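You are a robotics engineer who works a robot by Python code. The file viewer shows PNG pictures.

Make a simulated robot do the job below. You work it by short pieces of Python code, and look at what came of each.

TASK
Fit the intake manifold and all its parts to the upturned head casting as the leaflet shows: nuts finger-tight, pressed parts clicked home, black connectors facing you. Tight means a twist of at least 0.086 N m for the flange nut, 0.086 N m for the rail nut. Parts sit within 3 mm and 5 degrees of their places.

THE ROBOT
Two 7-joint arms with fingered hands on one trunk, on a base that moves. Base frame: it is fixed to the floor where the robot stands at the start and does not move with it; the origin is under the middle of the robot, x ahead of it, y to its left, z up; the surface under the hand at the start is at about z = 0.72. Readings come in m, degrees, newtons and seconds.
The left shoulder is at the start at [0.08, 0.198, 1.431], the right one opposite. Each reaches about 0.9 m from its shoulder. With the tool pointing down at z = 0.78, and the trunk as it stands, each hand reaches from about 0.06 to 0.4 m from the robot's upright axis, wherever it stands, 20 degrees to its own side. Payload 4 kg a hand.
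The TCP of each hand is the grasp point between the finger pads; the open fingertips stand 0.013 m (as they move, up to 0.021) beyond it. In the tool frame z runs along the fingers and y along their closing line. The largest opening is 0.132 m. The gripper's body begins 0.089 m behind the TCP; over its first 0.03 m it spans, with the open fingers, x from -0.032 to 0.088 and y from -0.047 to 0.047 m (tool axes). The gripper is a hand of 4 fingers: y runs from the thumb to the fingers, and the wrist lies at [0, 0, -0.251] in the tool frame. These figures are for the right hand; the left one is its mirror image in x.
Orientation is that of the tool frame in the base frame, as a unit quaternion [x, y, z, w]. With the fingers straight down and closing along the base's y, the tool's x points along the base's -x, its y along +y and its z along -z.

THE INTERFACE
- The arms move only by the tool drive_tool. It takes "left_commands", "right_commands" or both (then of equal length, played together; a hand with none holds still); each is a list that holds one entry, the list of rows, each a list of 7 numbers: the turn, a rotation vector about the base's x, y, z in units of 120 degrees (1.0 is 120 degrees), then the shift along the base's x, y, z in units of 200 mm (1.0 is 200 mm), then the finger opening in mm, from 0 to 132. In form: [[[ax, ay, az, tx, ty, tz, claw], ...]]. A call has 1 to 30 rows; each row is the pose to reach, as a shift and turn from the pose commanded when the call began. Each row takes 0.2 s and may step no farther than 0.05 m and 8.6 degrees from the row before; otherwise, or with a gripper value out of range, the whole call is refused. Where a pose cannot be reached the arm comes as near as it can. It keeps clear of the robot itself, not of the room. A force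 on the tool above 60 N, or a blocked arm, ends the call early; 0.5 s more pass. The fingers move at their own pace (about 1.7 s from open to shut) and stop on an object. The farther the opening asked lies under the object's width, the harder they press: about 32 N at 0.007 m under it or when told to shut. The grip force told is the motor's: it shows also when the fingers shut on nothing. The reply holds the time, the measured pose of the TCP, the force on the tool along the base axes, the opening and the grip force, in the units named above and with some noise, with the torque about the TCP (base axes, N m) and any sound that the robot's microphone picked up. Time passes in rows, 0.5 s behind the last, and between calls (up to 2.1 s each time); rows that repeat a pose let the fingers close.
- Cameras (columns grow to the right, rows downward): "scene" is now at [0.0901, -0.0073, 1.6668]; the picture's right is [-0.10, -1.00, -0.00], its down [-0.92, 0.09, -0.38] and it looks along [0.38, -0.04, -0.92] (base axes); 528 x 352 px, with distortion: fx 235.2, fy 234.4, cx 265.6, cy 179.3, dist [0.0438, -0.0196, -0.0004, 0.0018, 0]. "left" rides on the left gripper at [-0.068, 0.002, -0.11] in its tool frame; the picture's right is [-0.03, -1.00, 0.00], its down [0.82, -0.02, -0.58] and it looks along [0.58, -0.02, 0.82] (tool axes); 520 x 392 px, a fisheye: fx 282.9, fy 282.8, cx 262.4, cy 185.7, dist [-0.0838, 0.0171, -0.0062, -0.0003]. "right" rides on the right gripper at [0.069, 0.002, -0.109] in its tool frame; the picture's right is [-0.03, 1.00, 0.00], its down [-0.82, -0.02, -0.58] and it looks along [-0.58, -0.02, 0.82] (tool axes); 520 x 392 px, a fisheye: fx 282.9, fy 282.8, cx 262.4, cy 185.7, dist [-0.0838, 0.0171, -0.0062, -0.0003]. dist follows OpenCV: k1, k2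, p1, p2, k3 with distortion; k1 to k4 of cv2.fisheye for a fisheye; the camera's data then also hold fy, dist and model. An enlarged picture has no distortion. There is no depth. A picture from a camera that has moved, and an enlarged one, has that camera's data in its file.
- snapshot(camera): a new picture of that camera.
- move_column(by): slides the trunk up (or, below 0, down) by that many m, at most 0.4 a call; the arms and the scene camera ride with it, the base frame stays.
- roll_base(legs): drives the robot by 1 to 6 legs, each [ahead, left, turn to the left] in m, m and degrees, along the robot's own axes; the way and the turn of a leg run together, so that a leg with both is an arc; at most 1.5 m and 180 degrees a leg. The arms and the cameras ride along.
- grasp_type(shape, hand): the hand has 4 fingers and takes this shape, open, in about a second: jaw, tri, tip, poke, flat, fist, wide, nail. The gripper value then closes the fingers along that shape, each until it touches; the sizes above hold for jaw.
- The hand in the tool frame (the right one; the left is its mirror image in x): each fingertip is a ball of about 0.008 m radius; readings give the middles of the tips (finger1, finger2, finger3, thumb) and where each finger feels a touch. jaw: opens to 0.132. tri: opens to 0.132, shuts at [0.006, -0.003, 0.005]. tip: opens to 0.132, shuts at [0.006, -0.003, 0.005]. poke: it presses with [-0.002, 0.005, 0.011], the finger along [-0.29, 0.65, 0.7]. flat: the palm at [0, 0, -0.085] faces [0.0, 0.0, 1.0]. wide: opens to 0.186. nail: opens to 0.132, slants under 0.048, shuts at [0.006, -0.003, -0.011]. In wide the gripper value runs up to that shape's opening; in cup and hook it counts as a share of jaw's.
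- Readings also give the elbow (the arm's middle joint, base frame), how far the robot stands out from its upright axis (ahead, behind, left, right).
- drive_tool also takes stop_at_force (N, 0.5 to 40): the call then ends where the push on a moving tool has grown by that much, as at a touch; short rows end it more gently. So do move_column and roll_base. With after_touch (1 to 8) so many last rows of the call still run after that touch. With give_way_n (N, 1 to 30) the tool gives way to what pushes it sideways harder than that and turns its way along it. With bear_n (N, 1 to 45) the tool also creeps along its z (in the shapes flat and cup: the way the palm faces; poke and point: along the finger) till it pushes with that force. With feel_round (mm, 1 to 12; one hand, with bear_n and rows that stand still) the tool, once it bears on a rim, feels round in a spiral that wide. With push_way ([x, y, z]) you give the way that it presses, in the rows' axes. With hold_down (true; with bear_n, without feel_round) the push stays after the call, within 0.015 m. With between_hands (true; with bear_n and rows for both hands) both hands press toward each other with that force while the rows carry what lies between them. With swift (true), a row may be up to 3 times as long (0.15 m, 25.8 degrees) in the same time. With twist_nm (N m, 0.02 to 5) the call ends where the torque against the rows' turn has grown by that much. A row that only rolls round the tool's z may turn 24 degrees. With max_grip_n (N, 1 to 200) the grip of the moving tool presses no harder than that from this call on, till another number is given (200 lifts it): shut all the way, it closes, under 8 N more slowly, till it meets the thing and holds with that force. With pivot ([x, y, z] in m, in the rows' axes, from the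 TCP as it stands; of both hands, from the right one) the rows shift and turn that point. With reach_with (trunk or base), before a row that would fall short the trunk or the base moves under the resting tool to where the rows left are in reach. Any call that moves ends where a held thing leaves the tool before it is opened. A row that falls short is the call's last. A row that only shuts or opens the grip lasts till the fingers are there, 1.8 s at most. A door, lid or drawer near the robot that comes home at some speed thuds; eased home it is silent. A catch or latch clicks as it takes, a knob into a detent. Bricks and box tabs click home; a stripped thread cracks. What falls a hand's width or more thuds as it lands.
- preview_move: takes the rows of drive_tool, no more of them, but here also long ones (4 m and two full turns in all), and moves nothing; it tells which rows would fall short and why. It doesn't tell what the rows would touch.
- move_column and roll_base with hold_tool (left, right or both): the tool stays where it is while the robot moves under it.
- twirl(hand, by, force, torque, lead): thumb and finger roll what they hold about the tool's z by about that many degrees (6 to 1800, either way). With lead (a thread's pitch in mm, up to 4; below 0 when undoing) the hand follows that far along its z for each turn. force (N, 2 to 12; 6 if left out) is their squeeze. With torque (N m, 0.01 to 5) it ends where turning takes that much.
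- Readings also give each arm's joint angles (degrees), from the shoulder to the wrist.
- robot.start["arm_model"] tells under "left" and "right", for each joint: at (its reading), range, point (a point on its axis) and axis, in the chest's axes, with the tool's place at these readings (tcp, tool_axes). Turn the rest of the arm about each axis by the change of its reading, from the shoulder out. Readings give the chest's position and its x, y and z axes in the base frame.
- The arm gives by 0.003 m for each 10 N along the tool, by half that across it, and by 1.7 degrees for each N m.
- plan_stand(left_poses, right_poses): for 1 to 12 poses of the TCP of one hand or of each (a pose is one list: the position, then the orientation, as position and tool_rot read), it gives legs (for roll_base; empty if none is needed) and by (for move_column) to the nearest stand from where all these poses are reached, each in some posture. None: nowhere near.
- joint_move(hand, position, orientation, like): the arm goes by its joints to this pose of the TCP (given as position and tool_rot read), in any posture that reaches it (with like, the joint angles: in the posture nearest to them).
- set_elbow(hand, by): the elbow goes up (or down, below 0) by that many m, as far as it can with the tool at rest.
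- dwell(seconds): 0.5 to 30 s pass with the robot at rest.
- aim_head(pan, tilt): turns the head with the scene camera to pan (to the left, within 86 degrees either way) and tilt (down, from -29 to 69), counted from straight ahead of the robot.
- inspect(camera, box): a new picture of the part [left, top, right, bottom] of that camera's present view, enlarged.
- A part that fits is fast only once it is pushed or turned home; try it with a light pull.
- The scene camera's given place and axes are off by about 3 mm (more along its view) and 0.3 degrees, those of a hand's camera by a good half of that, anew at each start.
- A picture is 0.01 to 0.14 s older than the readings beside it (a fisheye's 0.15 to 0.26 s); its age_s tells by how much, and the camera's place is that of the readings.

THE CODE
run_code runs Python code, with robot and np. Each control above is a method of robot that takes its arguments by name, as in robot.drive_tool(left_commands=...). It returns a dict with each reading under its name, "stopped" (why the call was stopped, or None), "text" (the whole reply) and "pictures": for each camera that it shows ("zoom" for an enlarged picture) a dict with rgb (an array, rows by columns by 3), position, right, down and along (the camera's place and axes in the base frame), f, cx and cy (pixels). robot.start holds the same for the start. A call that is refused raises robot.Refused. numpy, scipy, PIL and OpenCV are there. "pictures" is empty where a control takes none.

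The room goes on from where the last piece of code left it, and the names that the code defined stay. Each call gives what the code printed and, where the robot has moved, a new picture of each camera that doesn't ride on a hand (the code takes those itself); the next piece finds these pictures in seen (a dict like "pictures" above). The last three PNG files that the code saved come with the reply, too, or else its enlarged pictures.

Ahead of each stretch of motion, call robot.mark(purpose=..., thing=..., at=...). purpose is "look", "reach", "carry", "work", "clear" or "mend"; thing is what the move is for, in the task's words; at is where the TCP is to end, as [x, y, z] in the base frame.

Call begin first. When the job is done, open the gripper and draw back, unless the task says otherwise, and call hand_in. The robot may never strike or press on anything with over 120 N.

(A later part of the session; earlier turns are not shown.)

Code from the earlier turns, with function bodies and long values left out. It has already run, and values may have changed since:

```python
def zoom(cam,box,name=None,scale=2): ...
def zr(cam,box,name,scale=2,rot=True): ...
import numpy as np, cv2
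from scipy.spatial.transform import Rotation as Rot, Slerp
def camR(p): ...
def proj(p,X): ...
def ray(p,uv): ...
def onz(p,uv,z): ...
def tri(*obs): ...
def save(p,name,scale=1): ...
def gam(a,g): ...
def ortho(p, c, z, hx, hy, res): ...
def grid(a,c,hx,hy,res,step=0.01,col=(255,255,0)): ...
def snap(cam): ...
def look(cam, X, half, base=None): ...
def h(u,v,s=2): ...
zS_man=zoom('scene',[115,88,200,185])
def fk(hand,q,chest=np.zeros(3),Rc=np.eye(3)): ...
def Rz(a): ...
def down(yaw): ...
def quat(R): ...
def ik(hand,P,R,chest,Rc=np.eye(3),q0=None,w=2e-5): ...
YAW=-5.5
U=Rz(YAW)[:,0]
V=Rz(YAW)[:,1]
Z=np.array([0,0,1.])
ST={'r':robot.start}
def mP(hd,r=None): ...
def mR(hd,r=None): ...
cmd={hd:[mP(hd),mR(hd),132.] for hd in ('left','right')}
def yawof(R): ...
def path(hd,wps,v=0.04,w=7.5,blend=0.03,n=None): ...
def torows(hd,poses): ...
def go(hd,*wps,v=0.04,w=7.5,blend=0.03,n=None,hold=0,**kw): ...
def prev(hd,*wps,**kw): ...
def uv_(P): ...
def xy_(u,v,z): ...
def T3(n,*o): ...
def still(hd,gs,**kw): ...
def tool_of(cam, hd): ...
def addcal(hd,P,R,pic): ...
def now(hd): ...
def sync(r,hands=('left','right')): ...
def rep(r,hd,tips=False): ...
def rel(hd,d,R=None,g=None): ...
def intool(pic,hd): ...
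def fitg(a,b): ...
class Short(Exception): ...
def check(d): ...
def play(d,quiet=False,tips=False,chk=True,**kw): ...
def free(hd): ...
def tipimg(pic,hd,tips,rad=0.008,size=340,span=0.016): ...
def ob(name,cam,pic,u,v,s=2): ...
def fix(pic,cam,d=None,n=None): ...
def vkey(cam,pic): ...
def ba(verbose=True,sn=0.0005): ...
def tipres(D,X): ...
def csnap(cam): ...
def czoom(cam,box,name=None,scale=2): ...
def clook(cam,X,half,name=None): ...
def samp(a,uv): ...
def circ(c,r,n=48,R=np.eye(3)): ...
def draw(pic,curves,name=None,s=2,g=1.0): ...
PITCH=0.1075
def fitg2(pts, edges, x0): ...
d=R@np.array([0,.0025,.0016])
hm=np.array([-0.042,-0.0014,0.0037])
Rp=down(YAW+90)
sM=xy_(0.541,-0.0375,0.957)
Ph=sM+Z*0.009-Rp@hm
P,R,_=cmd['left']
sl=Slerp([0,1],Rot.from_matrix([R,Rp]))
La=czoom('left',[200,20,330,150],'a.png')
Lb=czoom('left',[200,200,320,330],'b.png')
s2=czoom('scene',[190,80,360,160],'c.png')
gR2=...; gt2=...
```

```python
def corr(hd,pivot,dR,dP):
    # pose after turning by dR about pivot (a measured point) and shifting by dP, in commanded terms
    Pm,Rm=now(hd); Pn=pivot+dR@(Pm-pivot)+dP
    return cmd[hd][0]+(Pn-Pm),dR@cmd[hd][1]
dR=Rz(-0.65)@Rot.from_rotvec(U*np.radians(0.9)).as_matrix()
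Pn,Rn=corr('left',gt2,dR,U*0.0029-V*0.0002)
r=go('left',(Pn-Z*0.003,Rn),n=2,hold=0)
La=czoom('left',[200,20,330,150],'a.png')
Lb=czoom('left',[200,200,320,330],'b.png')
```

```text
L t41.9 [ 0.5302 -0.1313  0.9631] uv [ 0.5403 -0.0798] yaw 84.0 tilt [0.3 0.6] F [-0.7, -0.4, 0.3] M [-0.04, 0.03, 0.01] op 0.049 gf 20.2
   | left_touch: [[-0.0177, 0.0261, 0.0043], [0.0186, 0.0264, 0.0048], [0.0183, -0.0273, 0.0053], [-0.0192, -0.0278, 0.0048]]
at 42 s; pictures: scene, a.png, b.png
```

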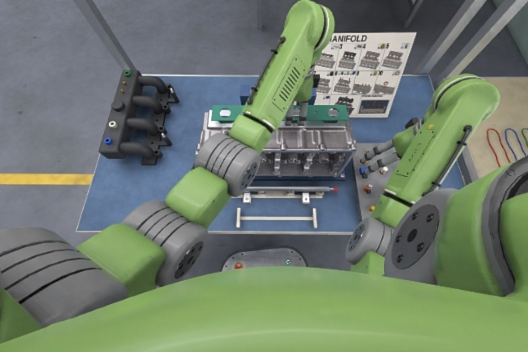

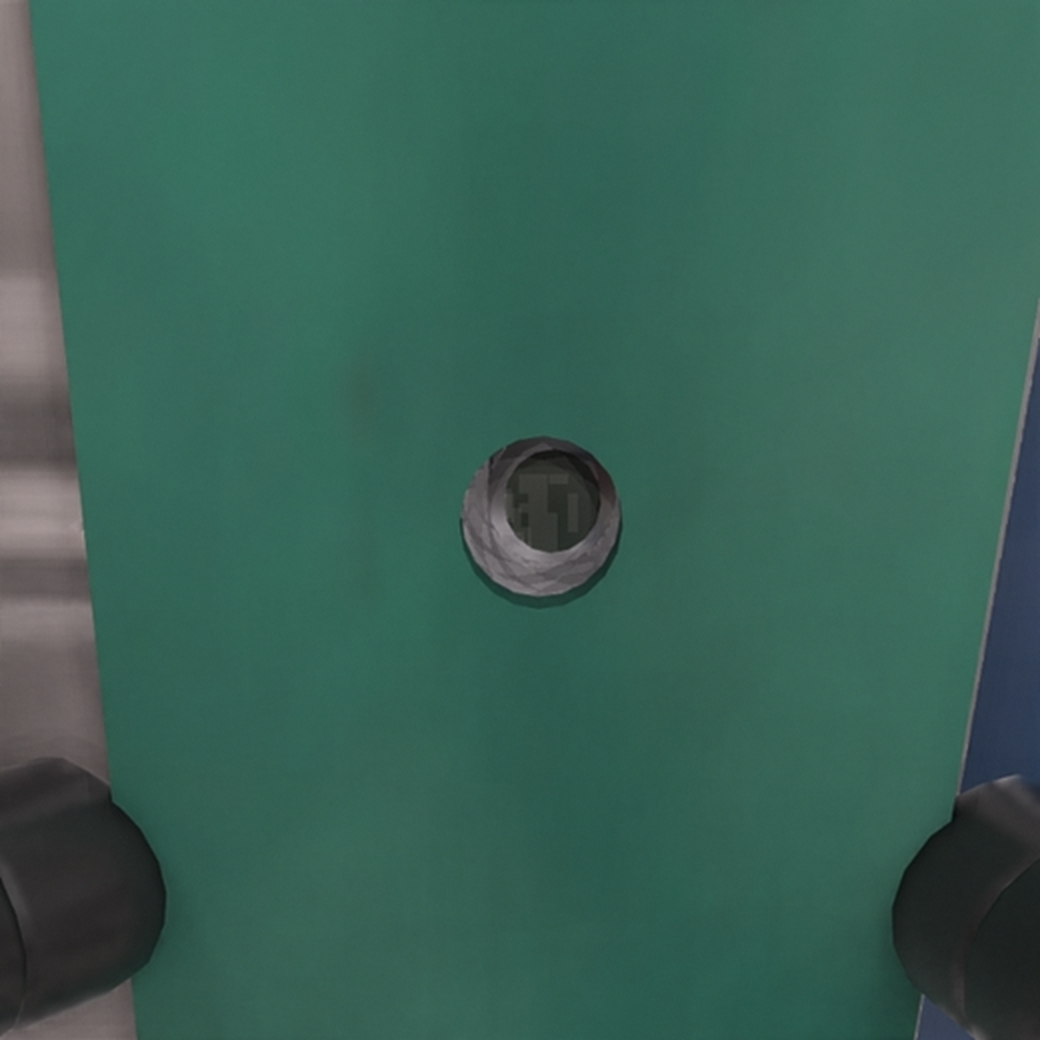

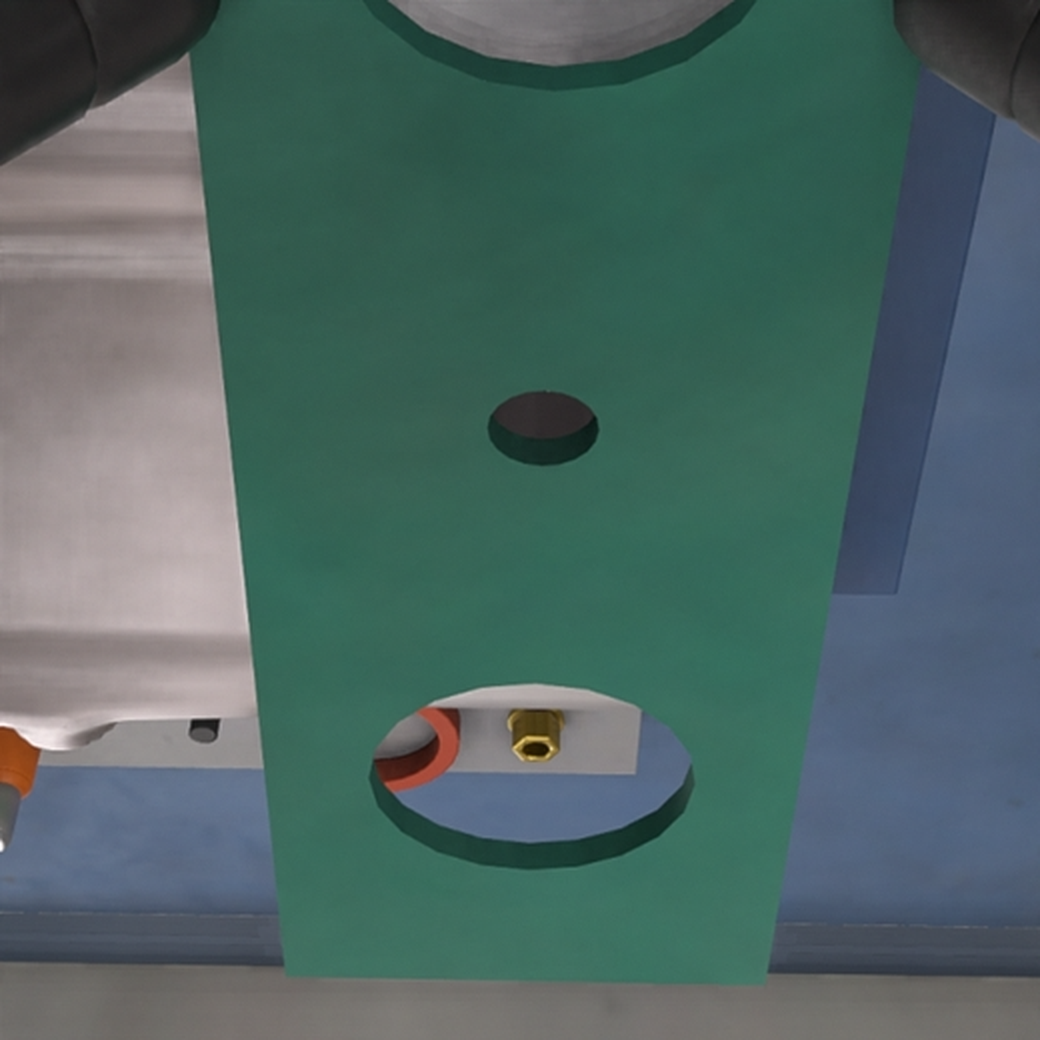

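```python
r=go('left',rel('left',U*0.0006-Z*0.002),rel('left',U*0.0006-Z*0.028),v=0.004,blend=0,stop_at_force=2.5,tips=True)
save(snap('left'),'a.png',2)
s2=czoom('scene',[190,80,360,160],'c.png')
```

```text
L t43.1 [ 0.5312 -0.1317  0.9603] uv [ 0.5413 -0.0802] yaw 84.0 tilt [0.3 0.6] F [-1.8, -0.5, -0.3] M [0.0, 0.01, 0.09] op 0.0489 gf 20.0
   tips [[-0.0173, 0.031, 0.0051], [0.0177, 0.031, 0.0054], [0.0182, -0.0332, 0.0054], [-0.0199, -0.0319, 0.0045]]
   | left_touch: [[-0.0184, 0.0262, 0.0053], [0.0183, 0.0263, 0.005], [0.0181, -0.028, 0.0049], [-0.0191, -0.0279, 0.0044]] | stopped in row 3 (left hand): the force on the tool changed by as much as was asked; the commanded pose now lies on the row's line, as far along as the tool got
at 43 s; pictures: scene, a.png, c.png
```

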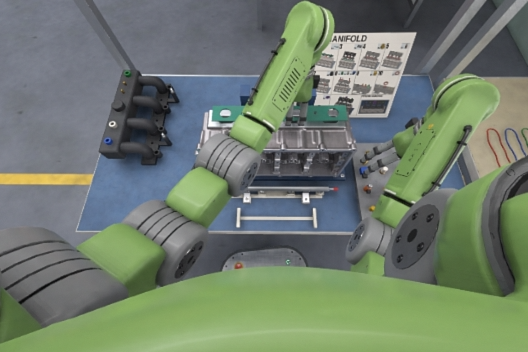

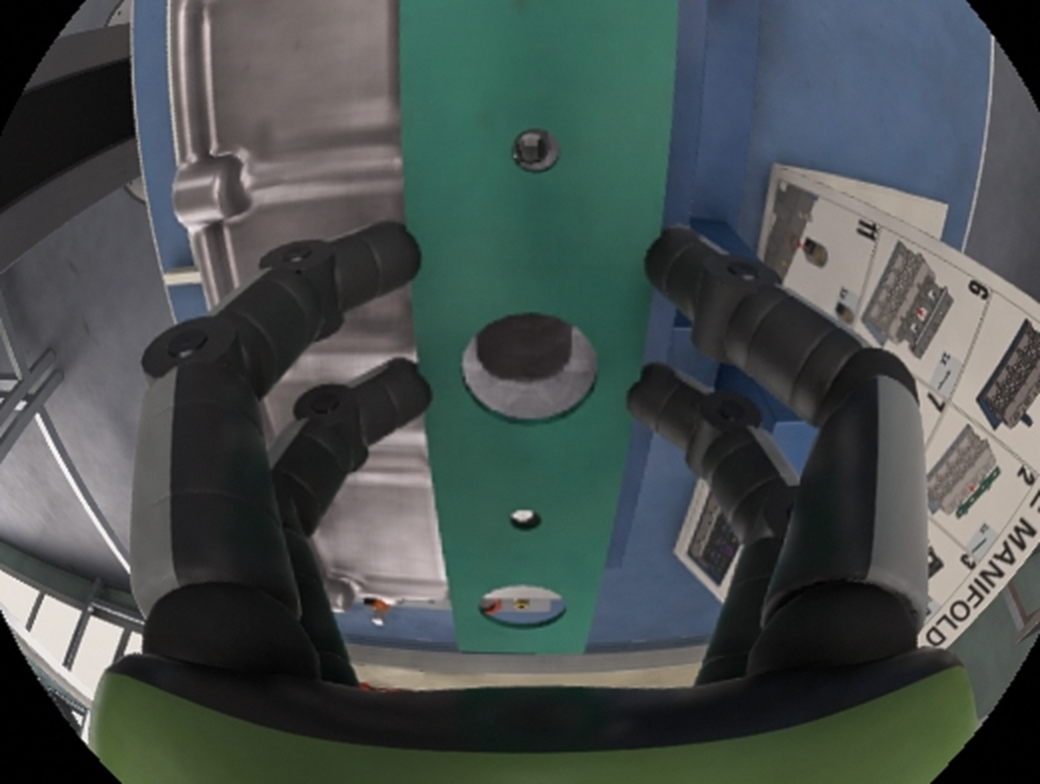

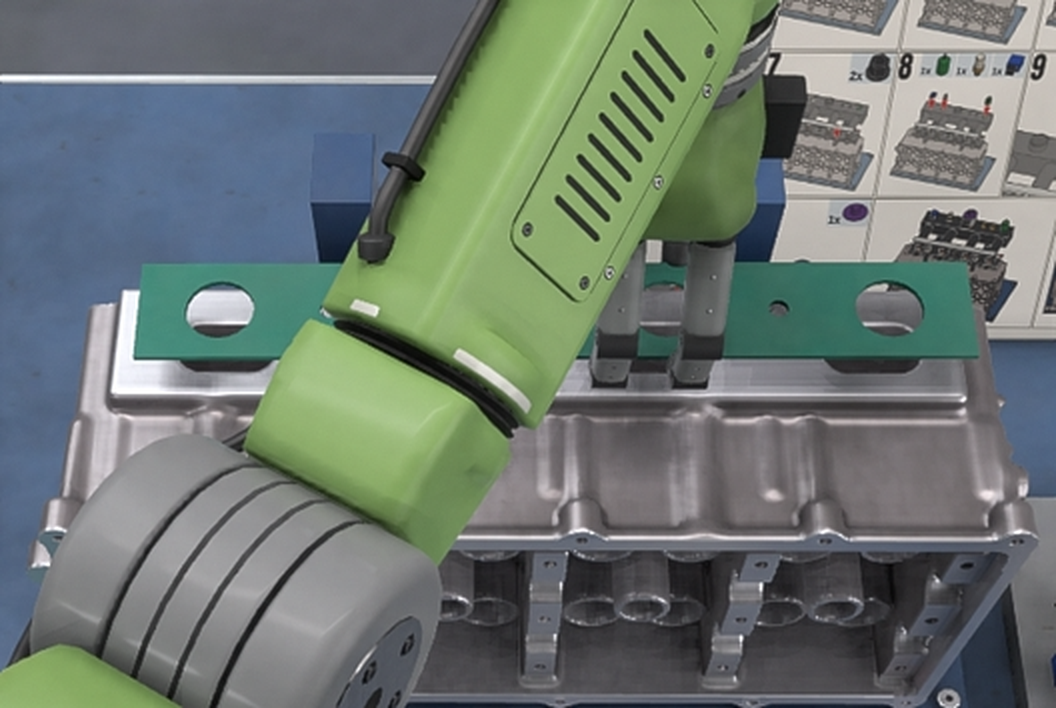

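```python
La=czoom('left',[240,50,294,100],'a.png')
Lb=czoom('left',[238,235,288,283],'b.png')
s3=czoom('scene',[225,110,265,140],'c.png')
```

```text
at 43 s; pictures: a.png, b.png, c.png
```

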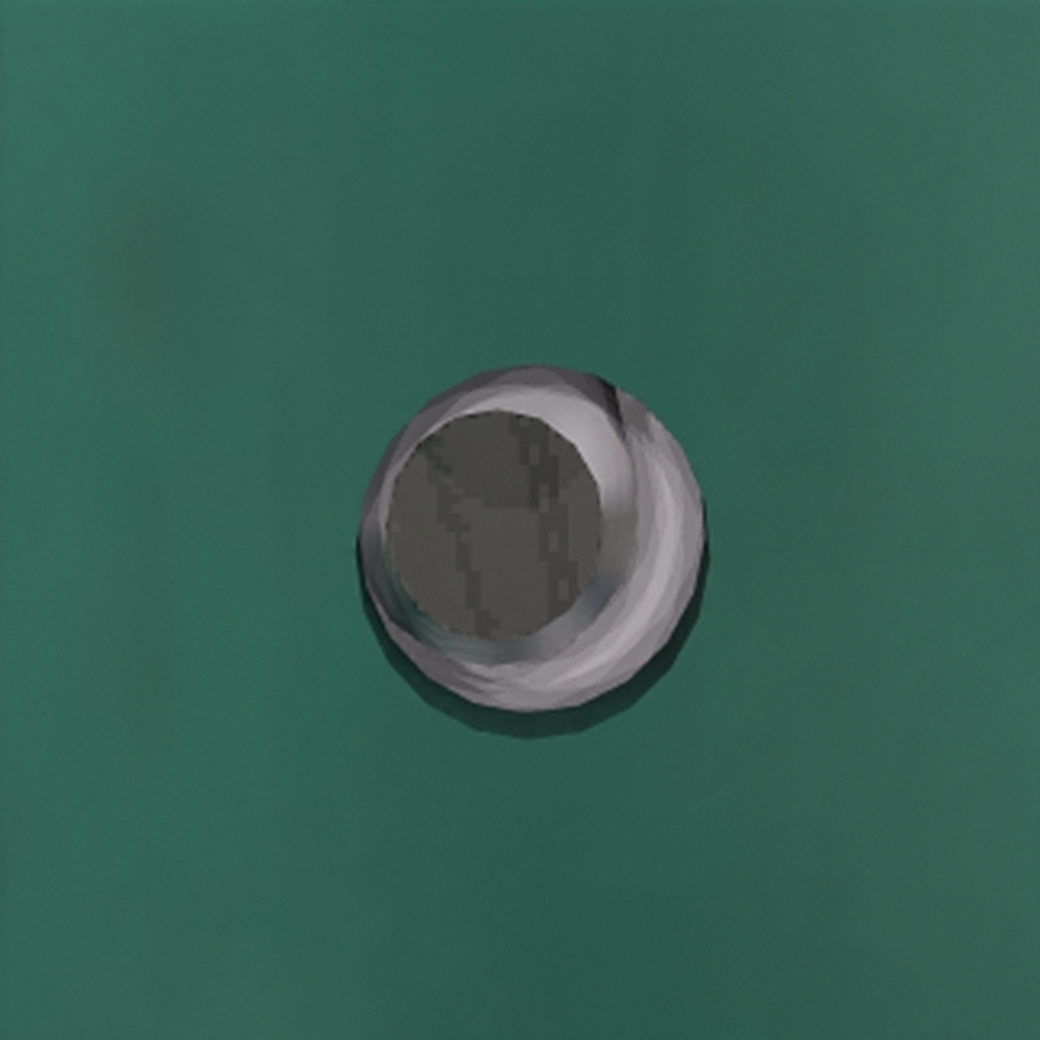

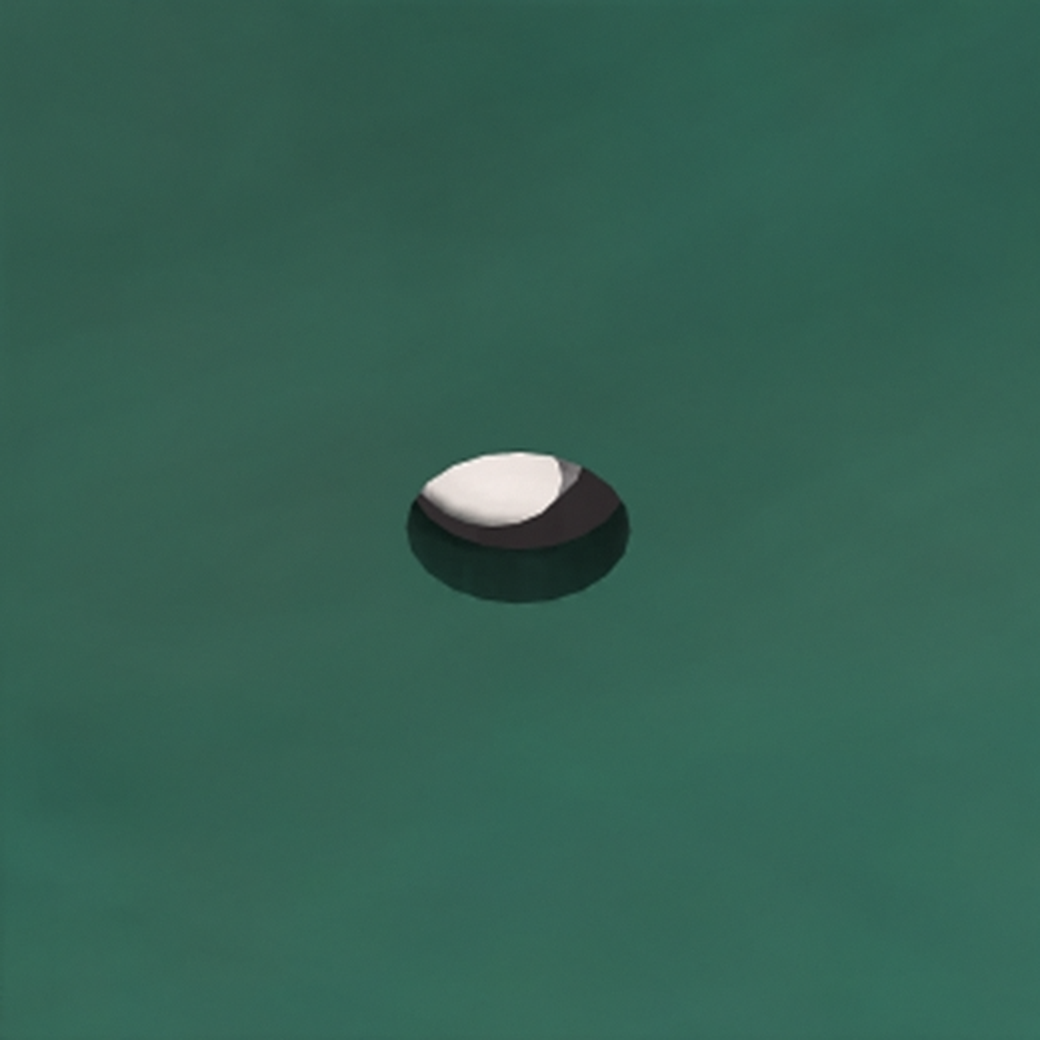

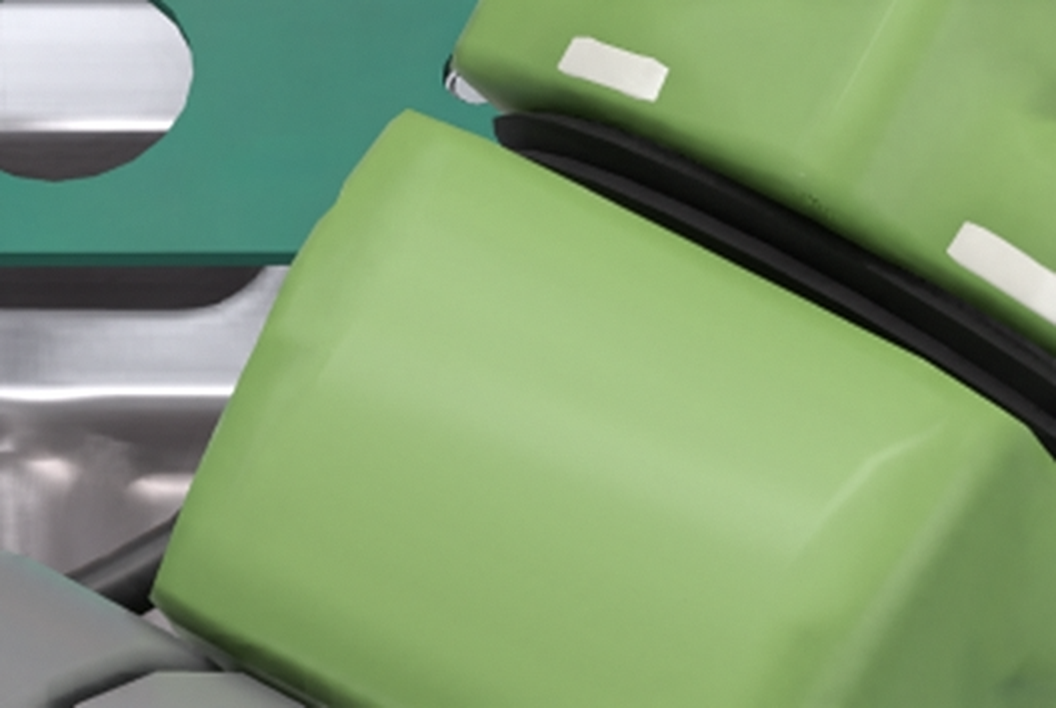

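```python
r=go('left',rel('left',-U*0.001-Z*0.001),rel('left',-U*0.001-Z*0.024),v=0.004,blend=0,stop_at_force=4,tips=True)
save(snap('left'),'a.png',2)
s2=czoom('scene',[190,80,360,160],'c.png')
```

```text
L t45.3 [ 0.5303 -0.1309  0.9416] uv [ 0.5404 -0.0795] yaw 84.1 tilt [0.6 0.4] F [0.2, -0.5, 0.6] M [-0.03, -0.02, 0.0] op 0.0491 gf 20.1
   tips [[-0.0173, 0.031, 0.0051], [0.0177, 0.031, 0.0054], [0.0191, -0.0317, 0.0053], [-0.0199, -0.0319, 0.0045]]
   | left_touch: [[-0.0175, 0.0264, 0.0053], [0.0185, 0.0266, 0.0053], [0.0194, -0.0286, 0.005], [-0.0191, -0.0277, 0.0048]] | stopped in row 8 (left hand): the force on the tool changed by as much as was asked; the commanded pose now lies on the row's line, as far along as the tool got
at 45 s; pictures: scene, a.png, c.png
```

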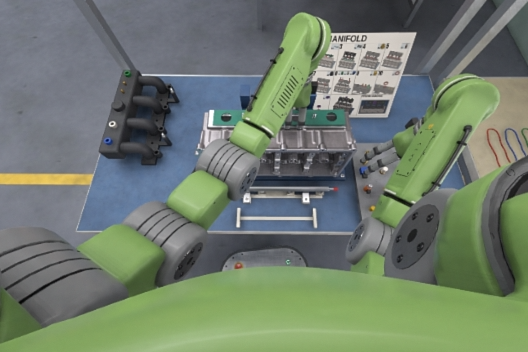

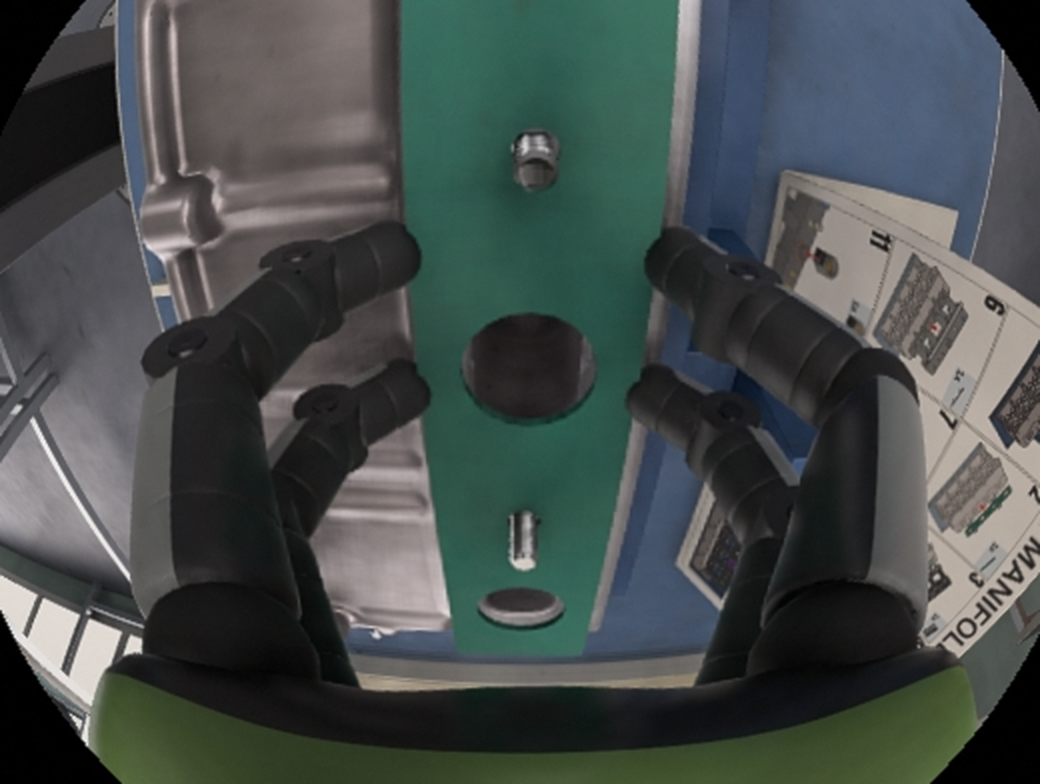

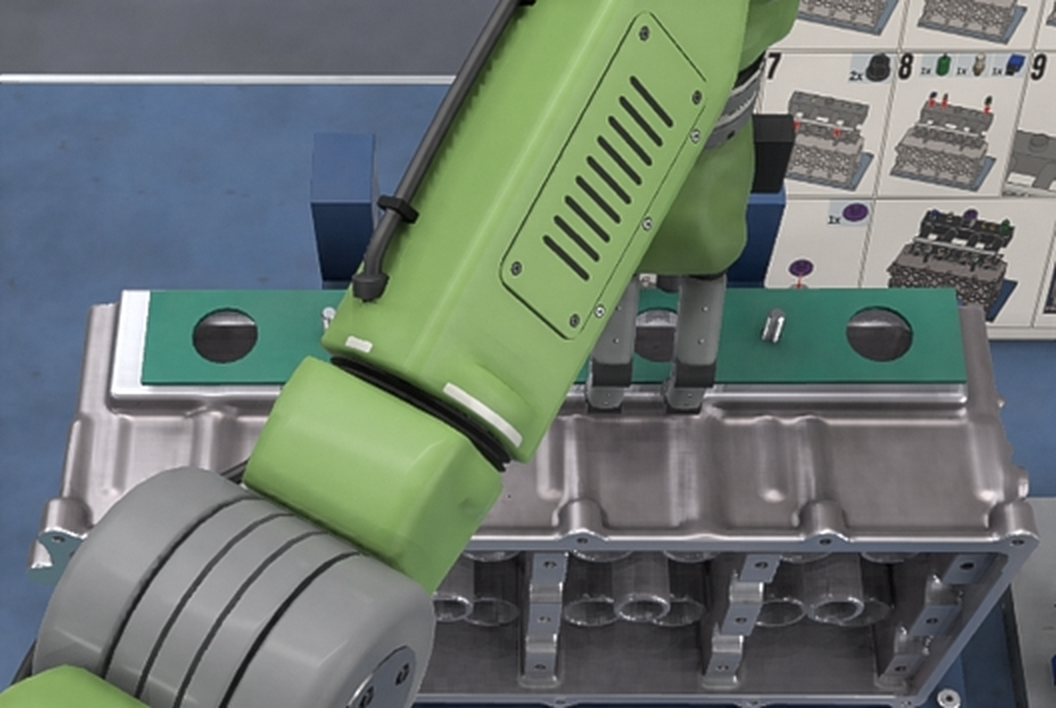

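```python
zM=czoom('scene',[92,62,188,168],'a.png')
zM2=czoom('scene',[92,110,180,168],'b.png')
zM3=czoom('scene',[105,62,185,120],'c.png')
```

```text
at 45 s; pictures: a.png, b.png, c.png
```

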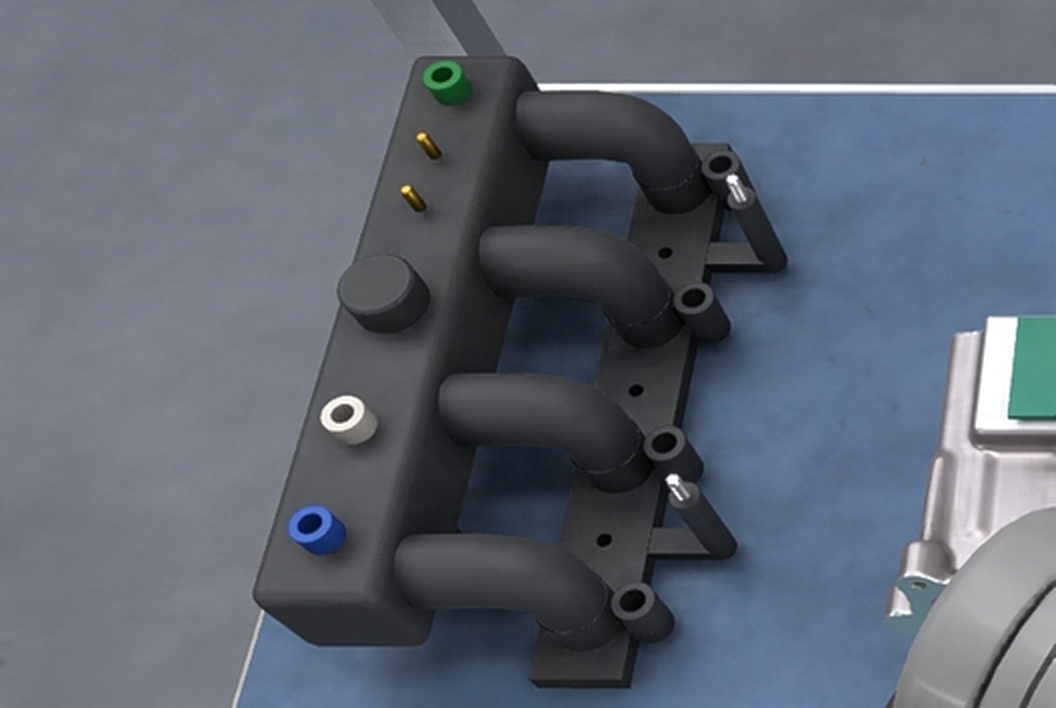

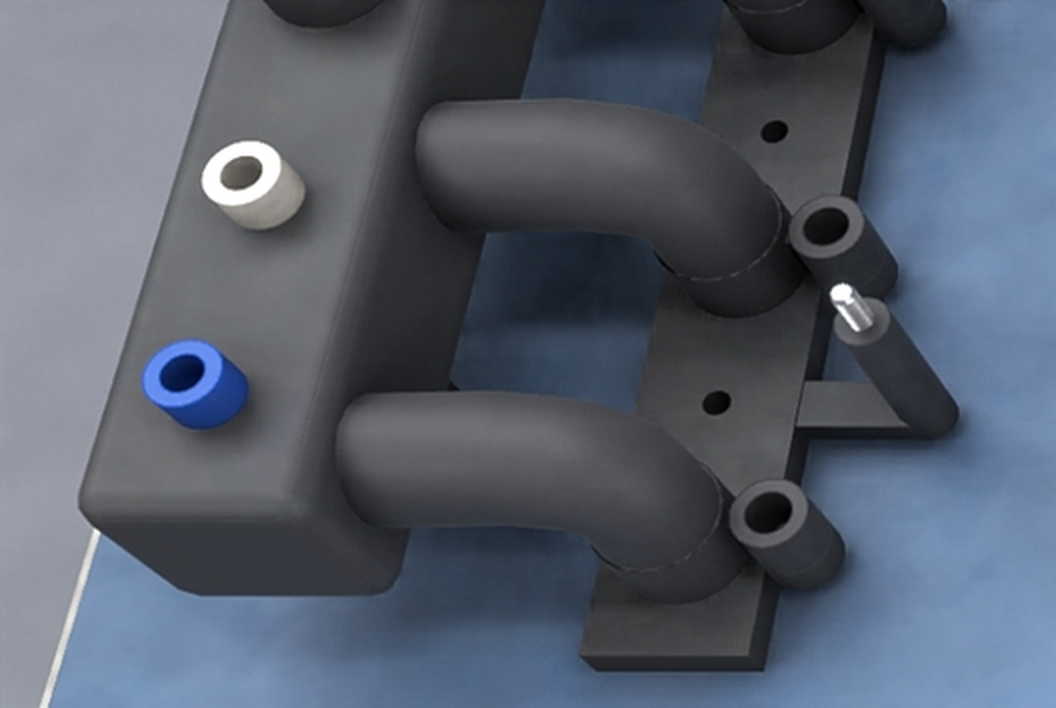

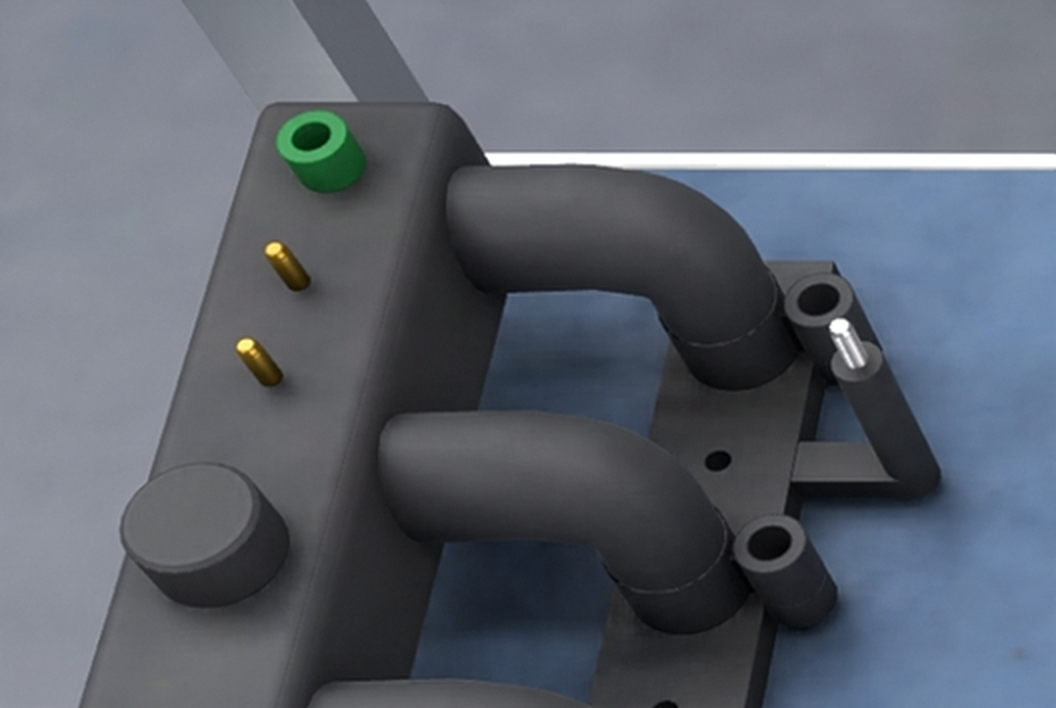

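```python
m0=fix(zS_man,'scene')
for n,a,b in [('hA',(633,222),(665,253)),('hB',(608,360),(636,390)),('hC',(580,510),(604,540)),('green',(423,59),(442,75)),('pin1',(405,122),(422,138)),('pin2',(392,176),(407,191)),('spigot',(366,270),(379,285)),('white',(338,398),(343,414)),('blue',(310,506),(312,524)),
 ('seat4',(687,136),(719,164)),('seat3',(663,271),(693,298)),('seat2',(639,416),(664,442)),('seat1',(611,572),(632,600)),('post2',(702,160),(733,180)),('post1',(651,459),(674,481)),('flangeC',(607,649),(630,680)),('flangeC2',(512,649),(529,680))]:
    T3(n,(m0,h(*a)),(zM,h(*b)))
for n,b in [('hA',(665,253)),('hB',(636,390)),('hC',(604,540))]: print(n,uv_(onz(zM,h(*b),.709)))
for z in (.79,.80,.81): print(z,[uv_(onz(zM,h(*p),z))[:2] for p in [(442,75),(343,414),(312,524),(379,285)]])
```

```text
hA [0.8428 0.3794 0.711 ] uv [0.8026 0.4585 0.711 ] [0.28, 0.28]
hB [0.7342 0.3889 0.7133] uv [0.6936 0.4574 0.7133] [0.31, 0.31]
hC [0.6256 0.3989 0.715 ] uv [0.5844 0.457  0.715 ] [0.14, 0.14]
green [0.9003 0.476  0.812 ] uv [0.8505 0.5601 0.812 ] [0.29, 0.29]
pin1 [0.855  0.4842 0.8084] uv [0.8047 0.5639 0.8084] [0.25, 0.25]
pin2 [0.8129 0.4866 0.8104] uv [0.7625 0.5623 0.8104] [0.08, 0.08]
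spigot [0.7497 0.4976 0.805 ] uv [0.6986 0.5671 0.805 ] [0.35, 0.35]
white [0.6585 0.5014 0.8098] uv [0.6074 0.5622 0.8098] [0.17, 0.17]
blue [0.594  0.5132 0.8021] uv [0.542  0.5677 0.8021] [0.12, 0.12]
seat4 [0.8866 0.3362 0.7394] uv [0.8503 0.4196 0.7394] [0.55, 0.55]
seat3 [0.7837 0.3484 0.7351] uv [0.7467 0.4219 0.7351] [0.17, 0.17]
seat2 [0.6716 0.355  0.7435] uv [0.6345 0.4177 0.7435] [0.27, 0.27]
seat1 [0.5684 0.3676 0.7392] uv [0.5306 0.4204 0.7392] [0.21, 0.21]
post2 [0.8325 0.3103 0.7798] uv [0.799  0.3886 0.7798] [0.29, 0.29]
post1 [0.6251 0.3358 0.7698] uv [0.5901 0.3941 0.7698] [0.11, 0.11]
flangeC [0.5306 0.3771 0.7136] uv [0.492  0.4262 0.7136] [0.24, 0.24]
flangeC2 [0.5312 0.4297 0.7232] uv [0.4876 0.4786 0.7232] [0.18, 0.18]
hA [0.8042 0.4598 0.709 ]
hB [0.6965 0.4601 0.709 ]
hC [0.588  0.4605 0.709 ]
0.79 [array([0.8733, 0.5773]), array([0.6212, 0.5775]), array([0.5495, 0.577 ]), array([0.7112, 0.5784])]
0.8 [array([0.8629, 0.5696]), array([0.6141, 0.5698]), array([0.5434, 0.5693]), array([0.7029, 0.5707])]
0.81 [array([0.8524, 0.5619]), array([0.6071, 0.5621]), array([0.5373, 0.5616]), array([0.6947, 0.563 ])]
at 45 s; pictures: none, as the robot has not moved
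```

```python
robot.mark(purpose='clear',thing='gasket',at=(cmd['left'][0]+Z*0.08).tolist())
P,R,_=cmd['left']
r=play({'left':[(P,R,70),(P+Z*0.006,R,80),(P+Z*0.025,R,95),(P+Z*0.055,R,110),(P+Z*0.08+V*0.01,R,125),(P+Z*0.09+V*0.015,R,132)]},max_grip_n=200)
zG=czoom('left',[150,0,370,300],'a.png')
s2=czoom('scene',[190,80,360,160],'b.png')
qL=np.array(r['left_joint angles']);qR=np.array(r['right_joint angles']); ch=np.array(r['chest position']); print(ch,qL,qR)
for b in ([.12,.1],[.14,.1],[.14,.06],[.12,.14]):
    c=ch+[b[0],b[1],0]; q=qL.copy(); out=[]
    for P_,y in [(xy_(.66,.2,1.03),170),(xy_(.6965,.502,.95),264.5),(xy_(.6965,.502,.755),264.5),(xy_(.6965,.48,1.04),264.5),(xy_(.68,.22,1.06),215),(xy_(.583,-.0375,1.06),174.5),(xy_(.583,-.0375,.985),174.5)]:
        q[6]=np.clip(y-150,-170,170); q,e=ik('left',P_,down(y),c,q0=q); out.append('%.0f'%(e*1000))
    q2,e2=ik('right',*now('right'),c,q0=qR)
    print(b,out,np.round(q),'right',round(e2*1000),np.round(q2),fk('right',q2,c)[2][3])
```

```text
L t47.8 [ 0.5323 -0.1149  1.0308] uv [ 0.5409 -0.0633] yaw 84.0 tilt [0.1 1. ] F [0.0, -0.1, -0.2] M [-0.02, 0.02, 0.0] op 0.1177 gf 0.0
[ 0.0032 -0.0021  1.3012] [-35.2  32.   52.8  31.8 108.9 159.5 -41.2] [ 35.3 -37.7  83.2  72.4 106.5 163.2 -18.8]
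[0.12, 0.1] ['0', '0', '0', '0', '0', '0', '0'] [-46.  27.  50.  37. 118. 150.  69.] right 0 [ 63. -41.  88.  69. 113. 156. -40.] [ 0.2185 -0.1322  1.0858]
[0.14, 0.1] ['0', '0', '0', '0', '0', '0', '0'] [-48.  22.  55.  38. 116. 152.  68.] right 0 [ 66. -43.  89.  70. 113. 156. -43.] [ 0.233  -0.1249  1.0868]
[0.14, 0.06] ['0', '0', '0', '0', '0', '0', '0'] [-45.  13.  65.  38. 113. 156.  62.] right 0 [ 63. -53.  89.  80. 112. 157. -41.] [ 0.2183 -0.1326  1.085 ]
[0.12, 0.14] ['0', '0', '0', '0', '0', '0', '0'] [-49.  39.  33.  41. 120. 148.  73.] right 0 [ 66. -30.  84.  61. 114. 155. -42.] [ 0.2313 -0.1253  1.0879]
at 48 s; pictures: scene, a.png, b.png
```

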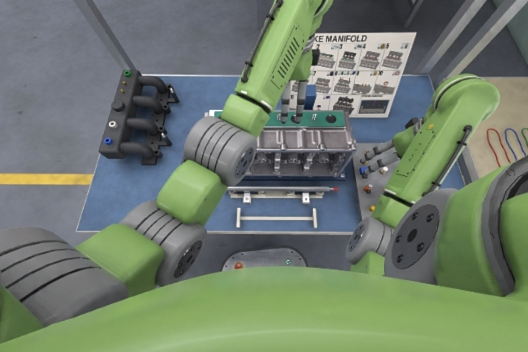

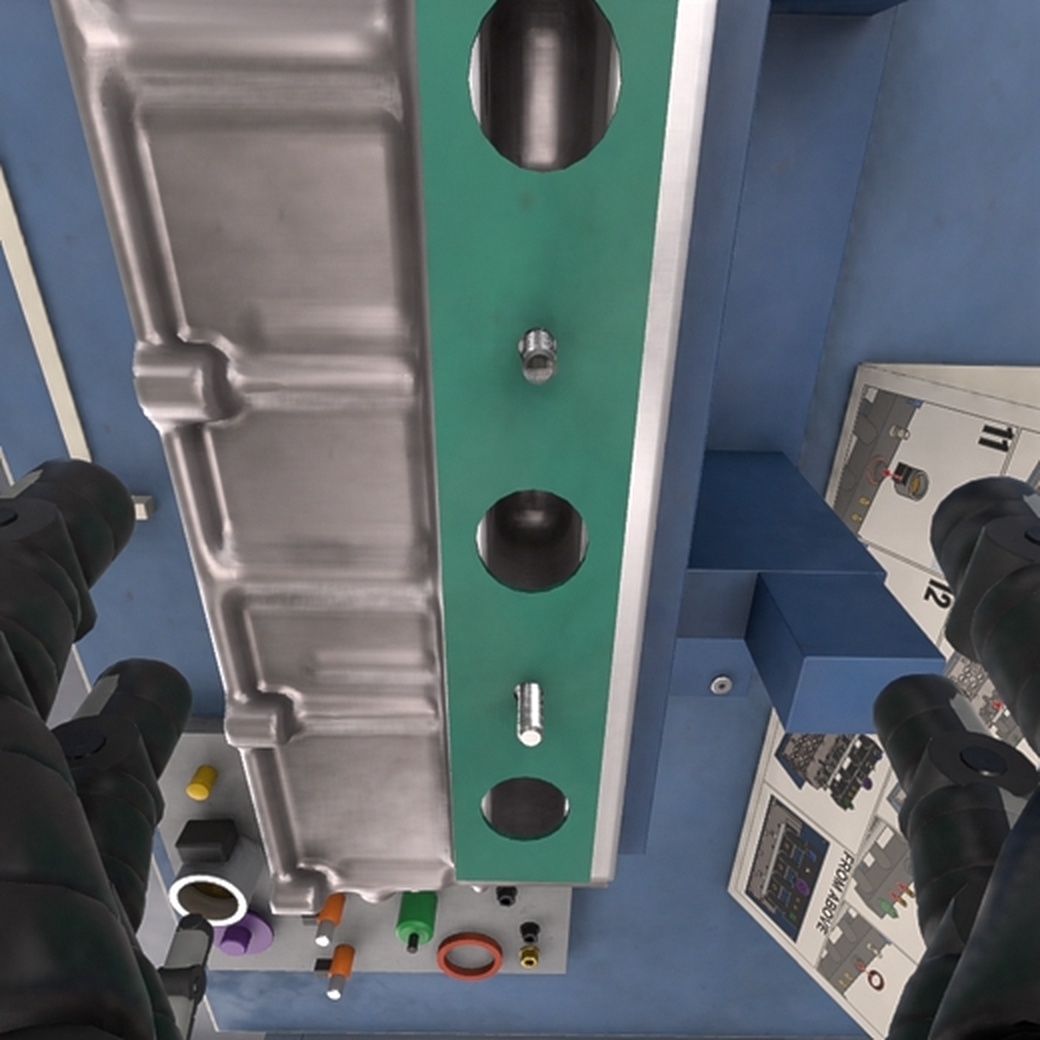

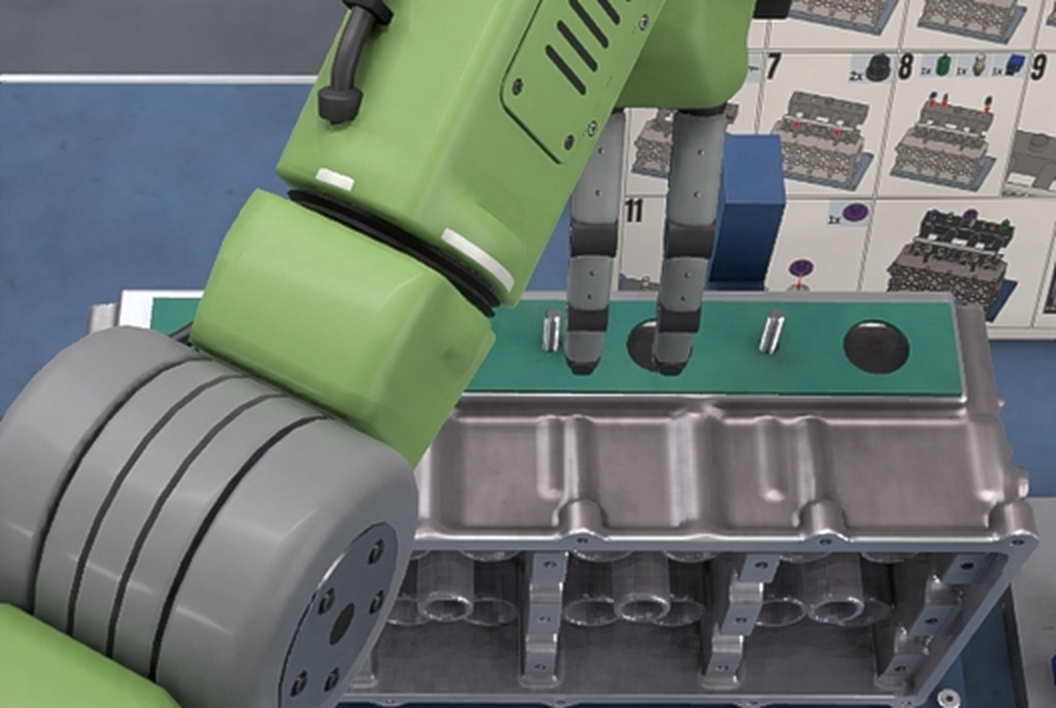

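```python
zR1=zoom('right',[70,0,290,210]); R1=snap('right')
zR1a=zoom('right',[70,0,190,100]); zR1b=zoom('right',[170,0,290,100]); zR1c=zoom('right',[110,95,290,210])
Pm=xy_(.6965,.502,.755); Rm=down(YAW+270-0.2)
robot.mark(purpose='reach',thing='intake manifold',at=Pm.tolist())
r=robot.roll_base(legs=[[0.13,0.10,0]],hold_tool='right'); sync(r); rep(r,'left'); rep(r,'right'); print(r['robot x, y, heading'],r['chest position'],r['right_joint angles'],r['right_elbow'])
r=robot.grasp_type(shape='wide',hand='left'); ST['r']=r; cmd['left'][2]=180; rep(r,'left',True)
save(snap('left'),'a.png',2)
sB=czoom('scene',[190,90,400,230],'b.png')
```

```text
L t49.3 [ 0.5484 -0.1013  1.0314] uv [ 0.5556 -0.0483] yaw 84.0 tilt [0.2 0.7] F [1.2, 0.1, -0.3] M [-0.01, -0.01, 0.01] op 0.1318 gf 0.1
   | cut short: leg 1
R t49.3 [ 0.347  -0.3905  0.9362] uv [ 0.3829 -0.3555] yaw 0.1 tilt [0.1 0. ] F [0.5, 0.5, -0.1] M [0.01, -0.02, 0.03] op 0.1319 gf 0.0
   | cut short: leg 1
[0.0154, 0.0162, -0.1] [0.0181, 0.0129, 1.3054] [39.5, -39.4, 82.9, 74.0, 107.9, 161.7, -21.6] [0.1261, -0.2036, 1.0769]
L t50.2 [ 0.5507 -0.1013  1.0315] uv [ 0.5578 -0.0481] yaw 84.1 tilt [0.2 0.8] F [0.6, -0.2, 0.1] M [0.01, -0.03, -0.02] op 0.1843 gf 0.0
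   tips [[-0.0176, 0.0998, -0.0111], [0.0178, 0.1003, -0.0113], [0.0174, -0.1007, -0.012], [-0.0186, -0.1008, -0.0139]]
at 50 s; pictures: scene, a.png, b.png
```

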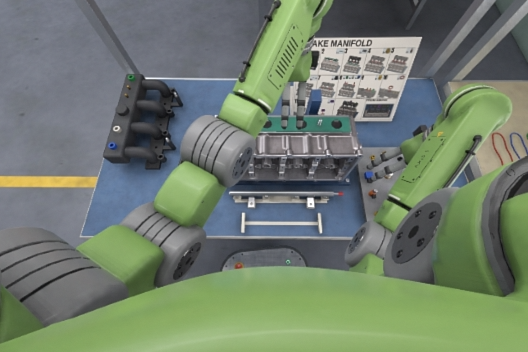

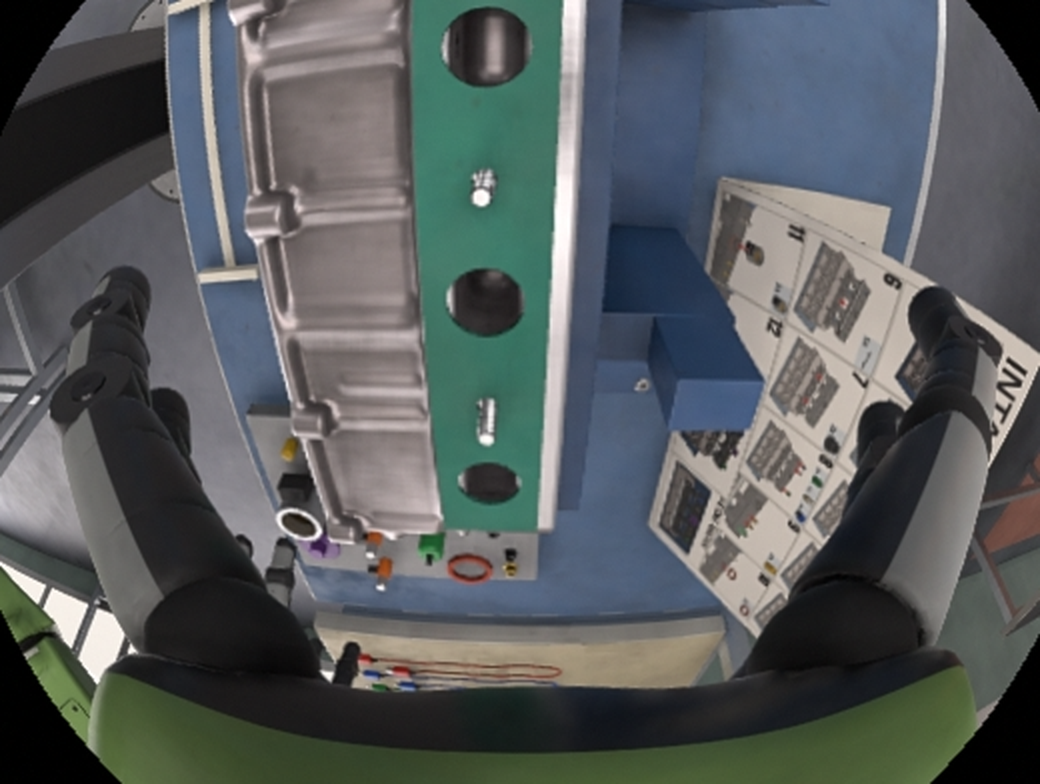

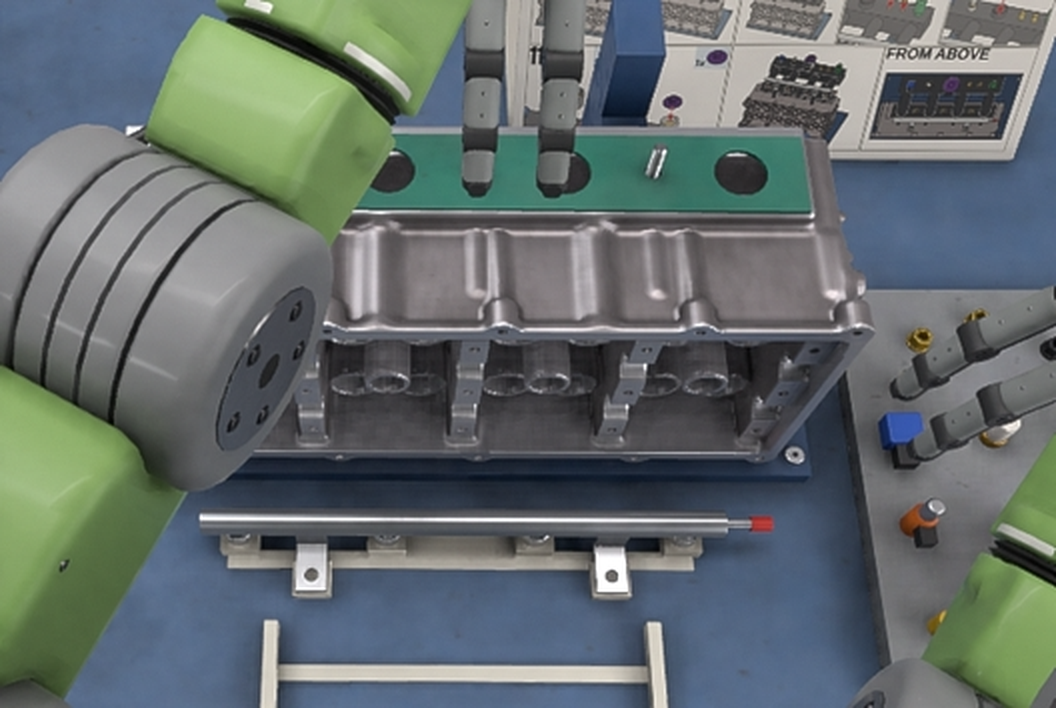

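```python
print([l for l in ST['r']['text'].split('\n') if not l.startswith(('left_','right_'))])
sync(ST['r'])
db=np.array([0.115,0.085,0])
PL=xy_(.6965,.502,.93)-db
R0_=cmd['left'][1]
pl=path('left',[(xy_(.60,.15,1.03),down(145),180),(PL+Z*0.05-V*0.06,down(215),180),(PL,Rm,180)],v=0.04,w=8)
pr=path('right',[([0.32,-0.545,0.92],down(YAW),132)],n=12)
r=play({'left':pl,'right':pr})
r=robot.roll_base(legs=[[0.115,0.085,0]]); sync(r); rep(r,'left'); rep(r,'right'); print(r['robot x, y, heading'],r['chest position'],r['left_joint angles'],r['left_elbow'])
L4=snap('left'); save(L4,'a.png',2)
```

```text
['clock: 50.2', 'trunk travel left (down, up): [-0.714, 0.126]', 'robot x, y, heading: [0.0154, 0.0162, -0.1]', 'stands out: [0.644, 0.275, 0.291, 0.486]', 'chest position: [0.0208, 0.0144, 1.3047]', 'chest axes: [[1.0, -0.0001, -0.0021], [0.0001, 1.0, 0.0013], [0.0021, -0.0013, 1.0]]', 'head pan, tilt: [-5.4, 67.5]']
Traceback (most recent call last):
  File "code52", line 9, in <module>
    r=play({'left':pl,'right':pr})
Short: left hand would fall short: row 25 (row 25: joint 4, 7 at its end (1 is at the shoulder); short by 0.002 m and 66.0 degrees; another posture of the arm reaches the last pose; with reach_with the robot looks for a place from which the rows are in reach)
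left fingertips at the last pose, as now bent (base frame): [[0.723, 0.32, 0.941], [0.727, 0.356, 0.941], [0.527, 0.376, 0.942], [0.523, 0.339, 0.944]]
right fingertips at the last pose, as now bent (base frame): [[0.309, -0.467, 0.916], [0.345, -0.471, 0.916], [0.33, -0.618, 0.916], [0.294, -0.614, 0.916]]
at 50 s; pictures: scene
```

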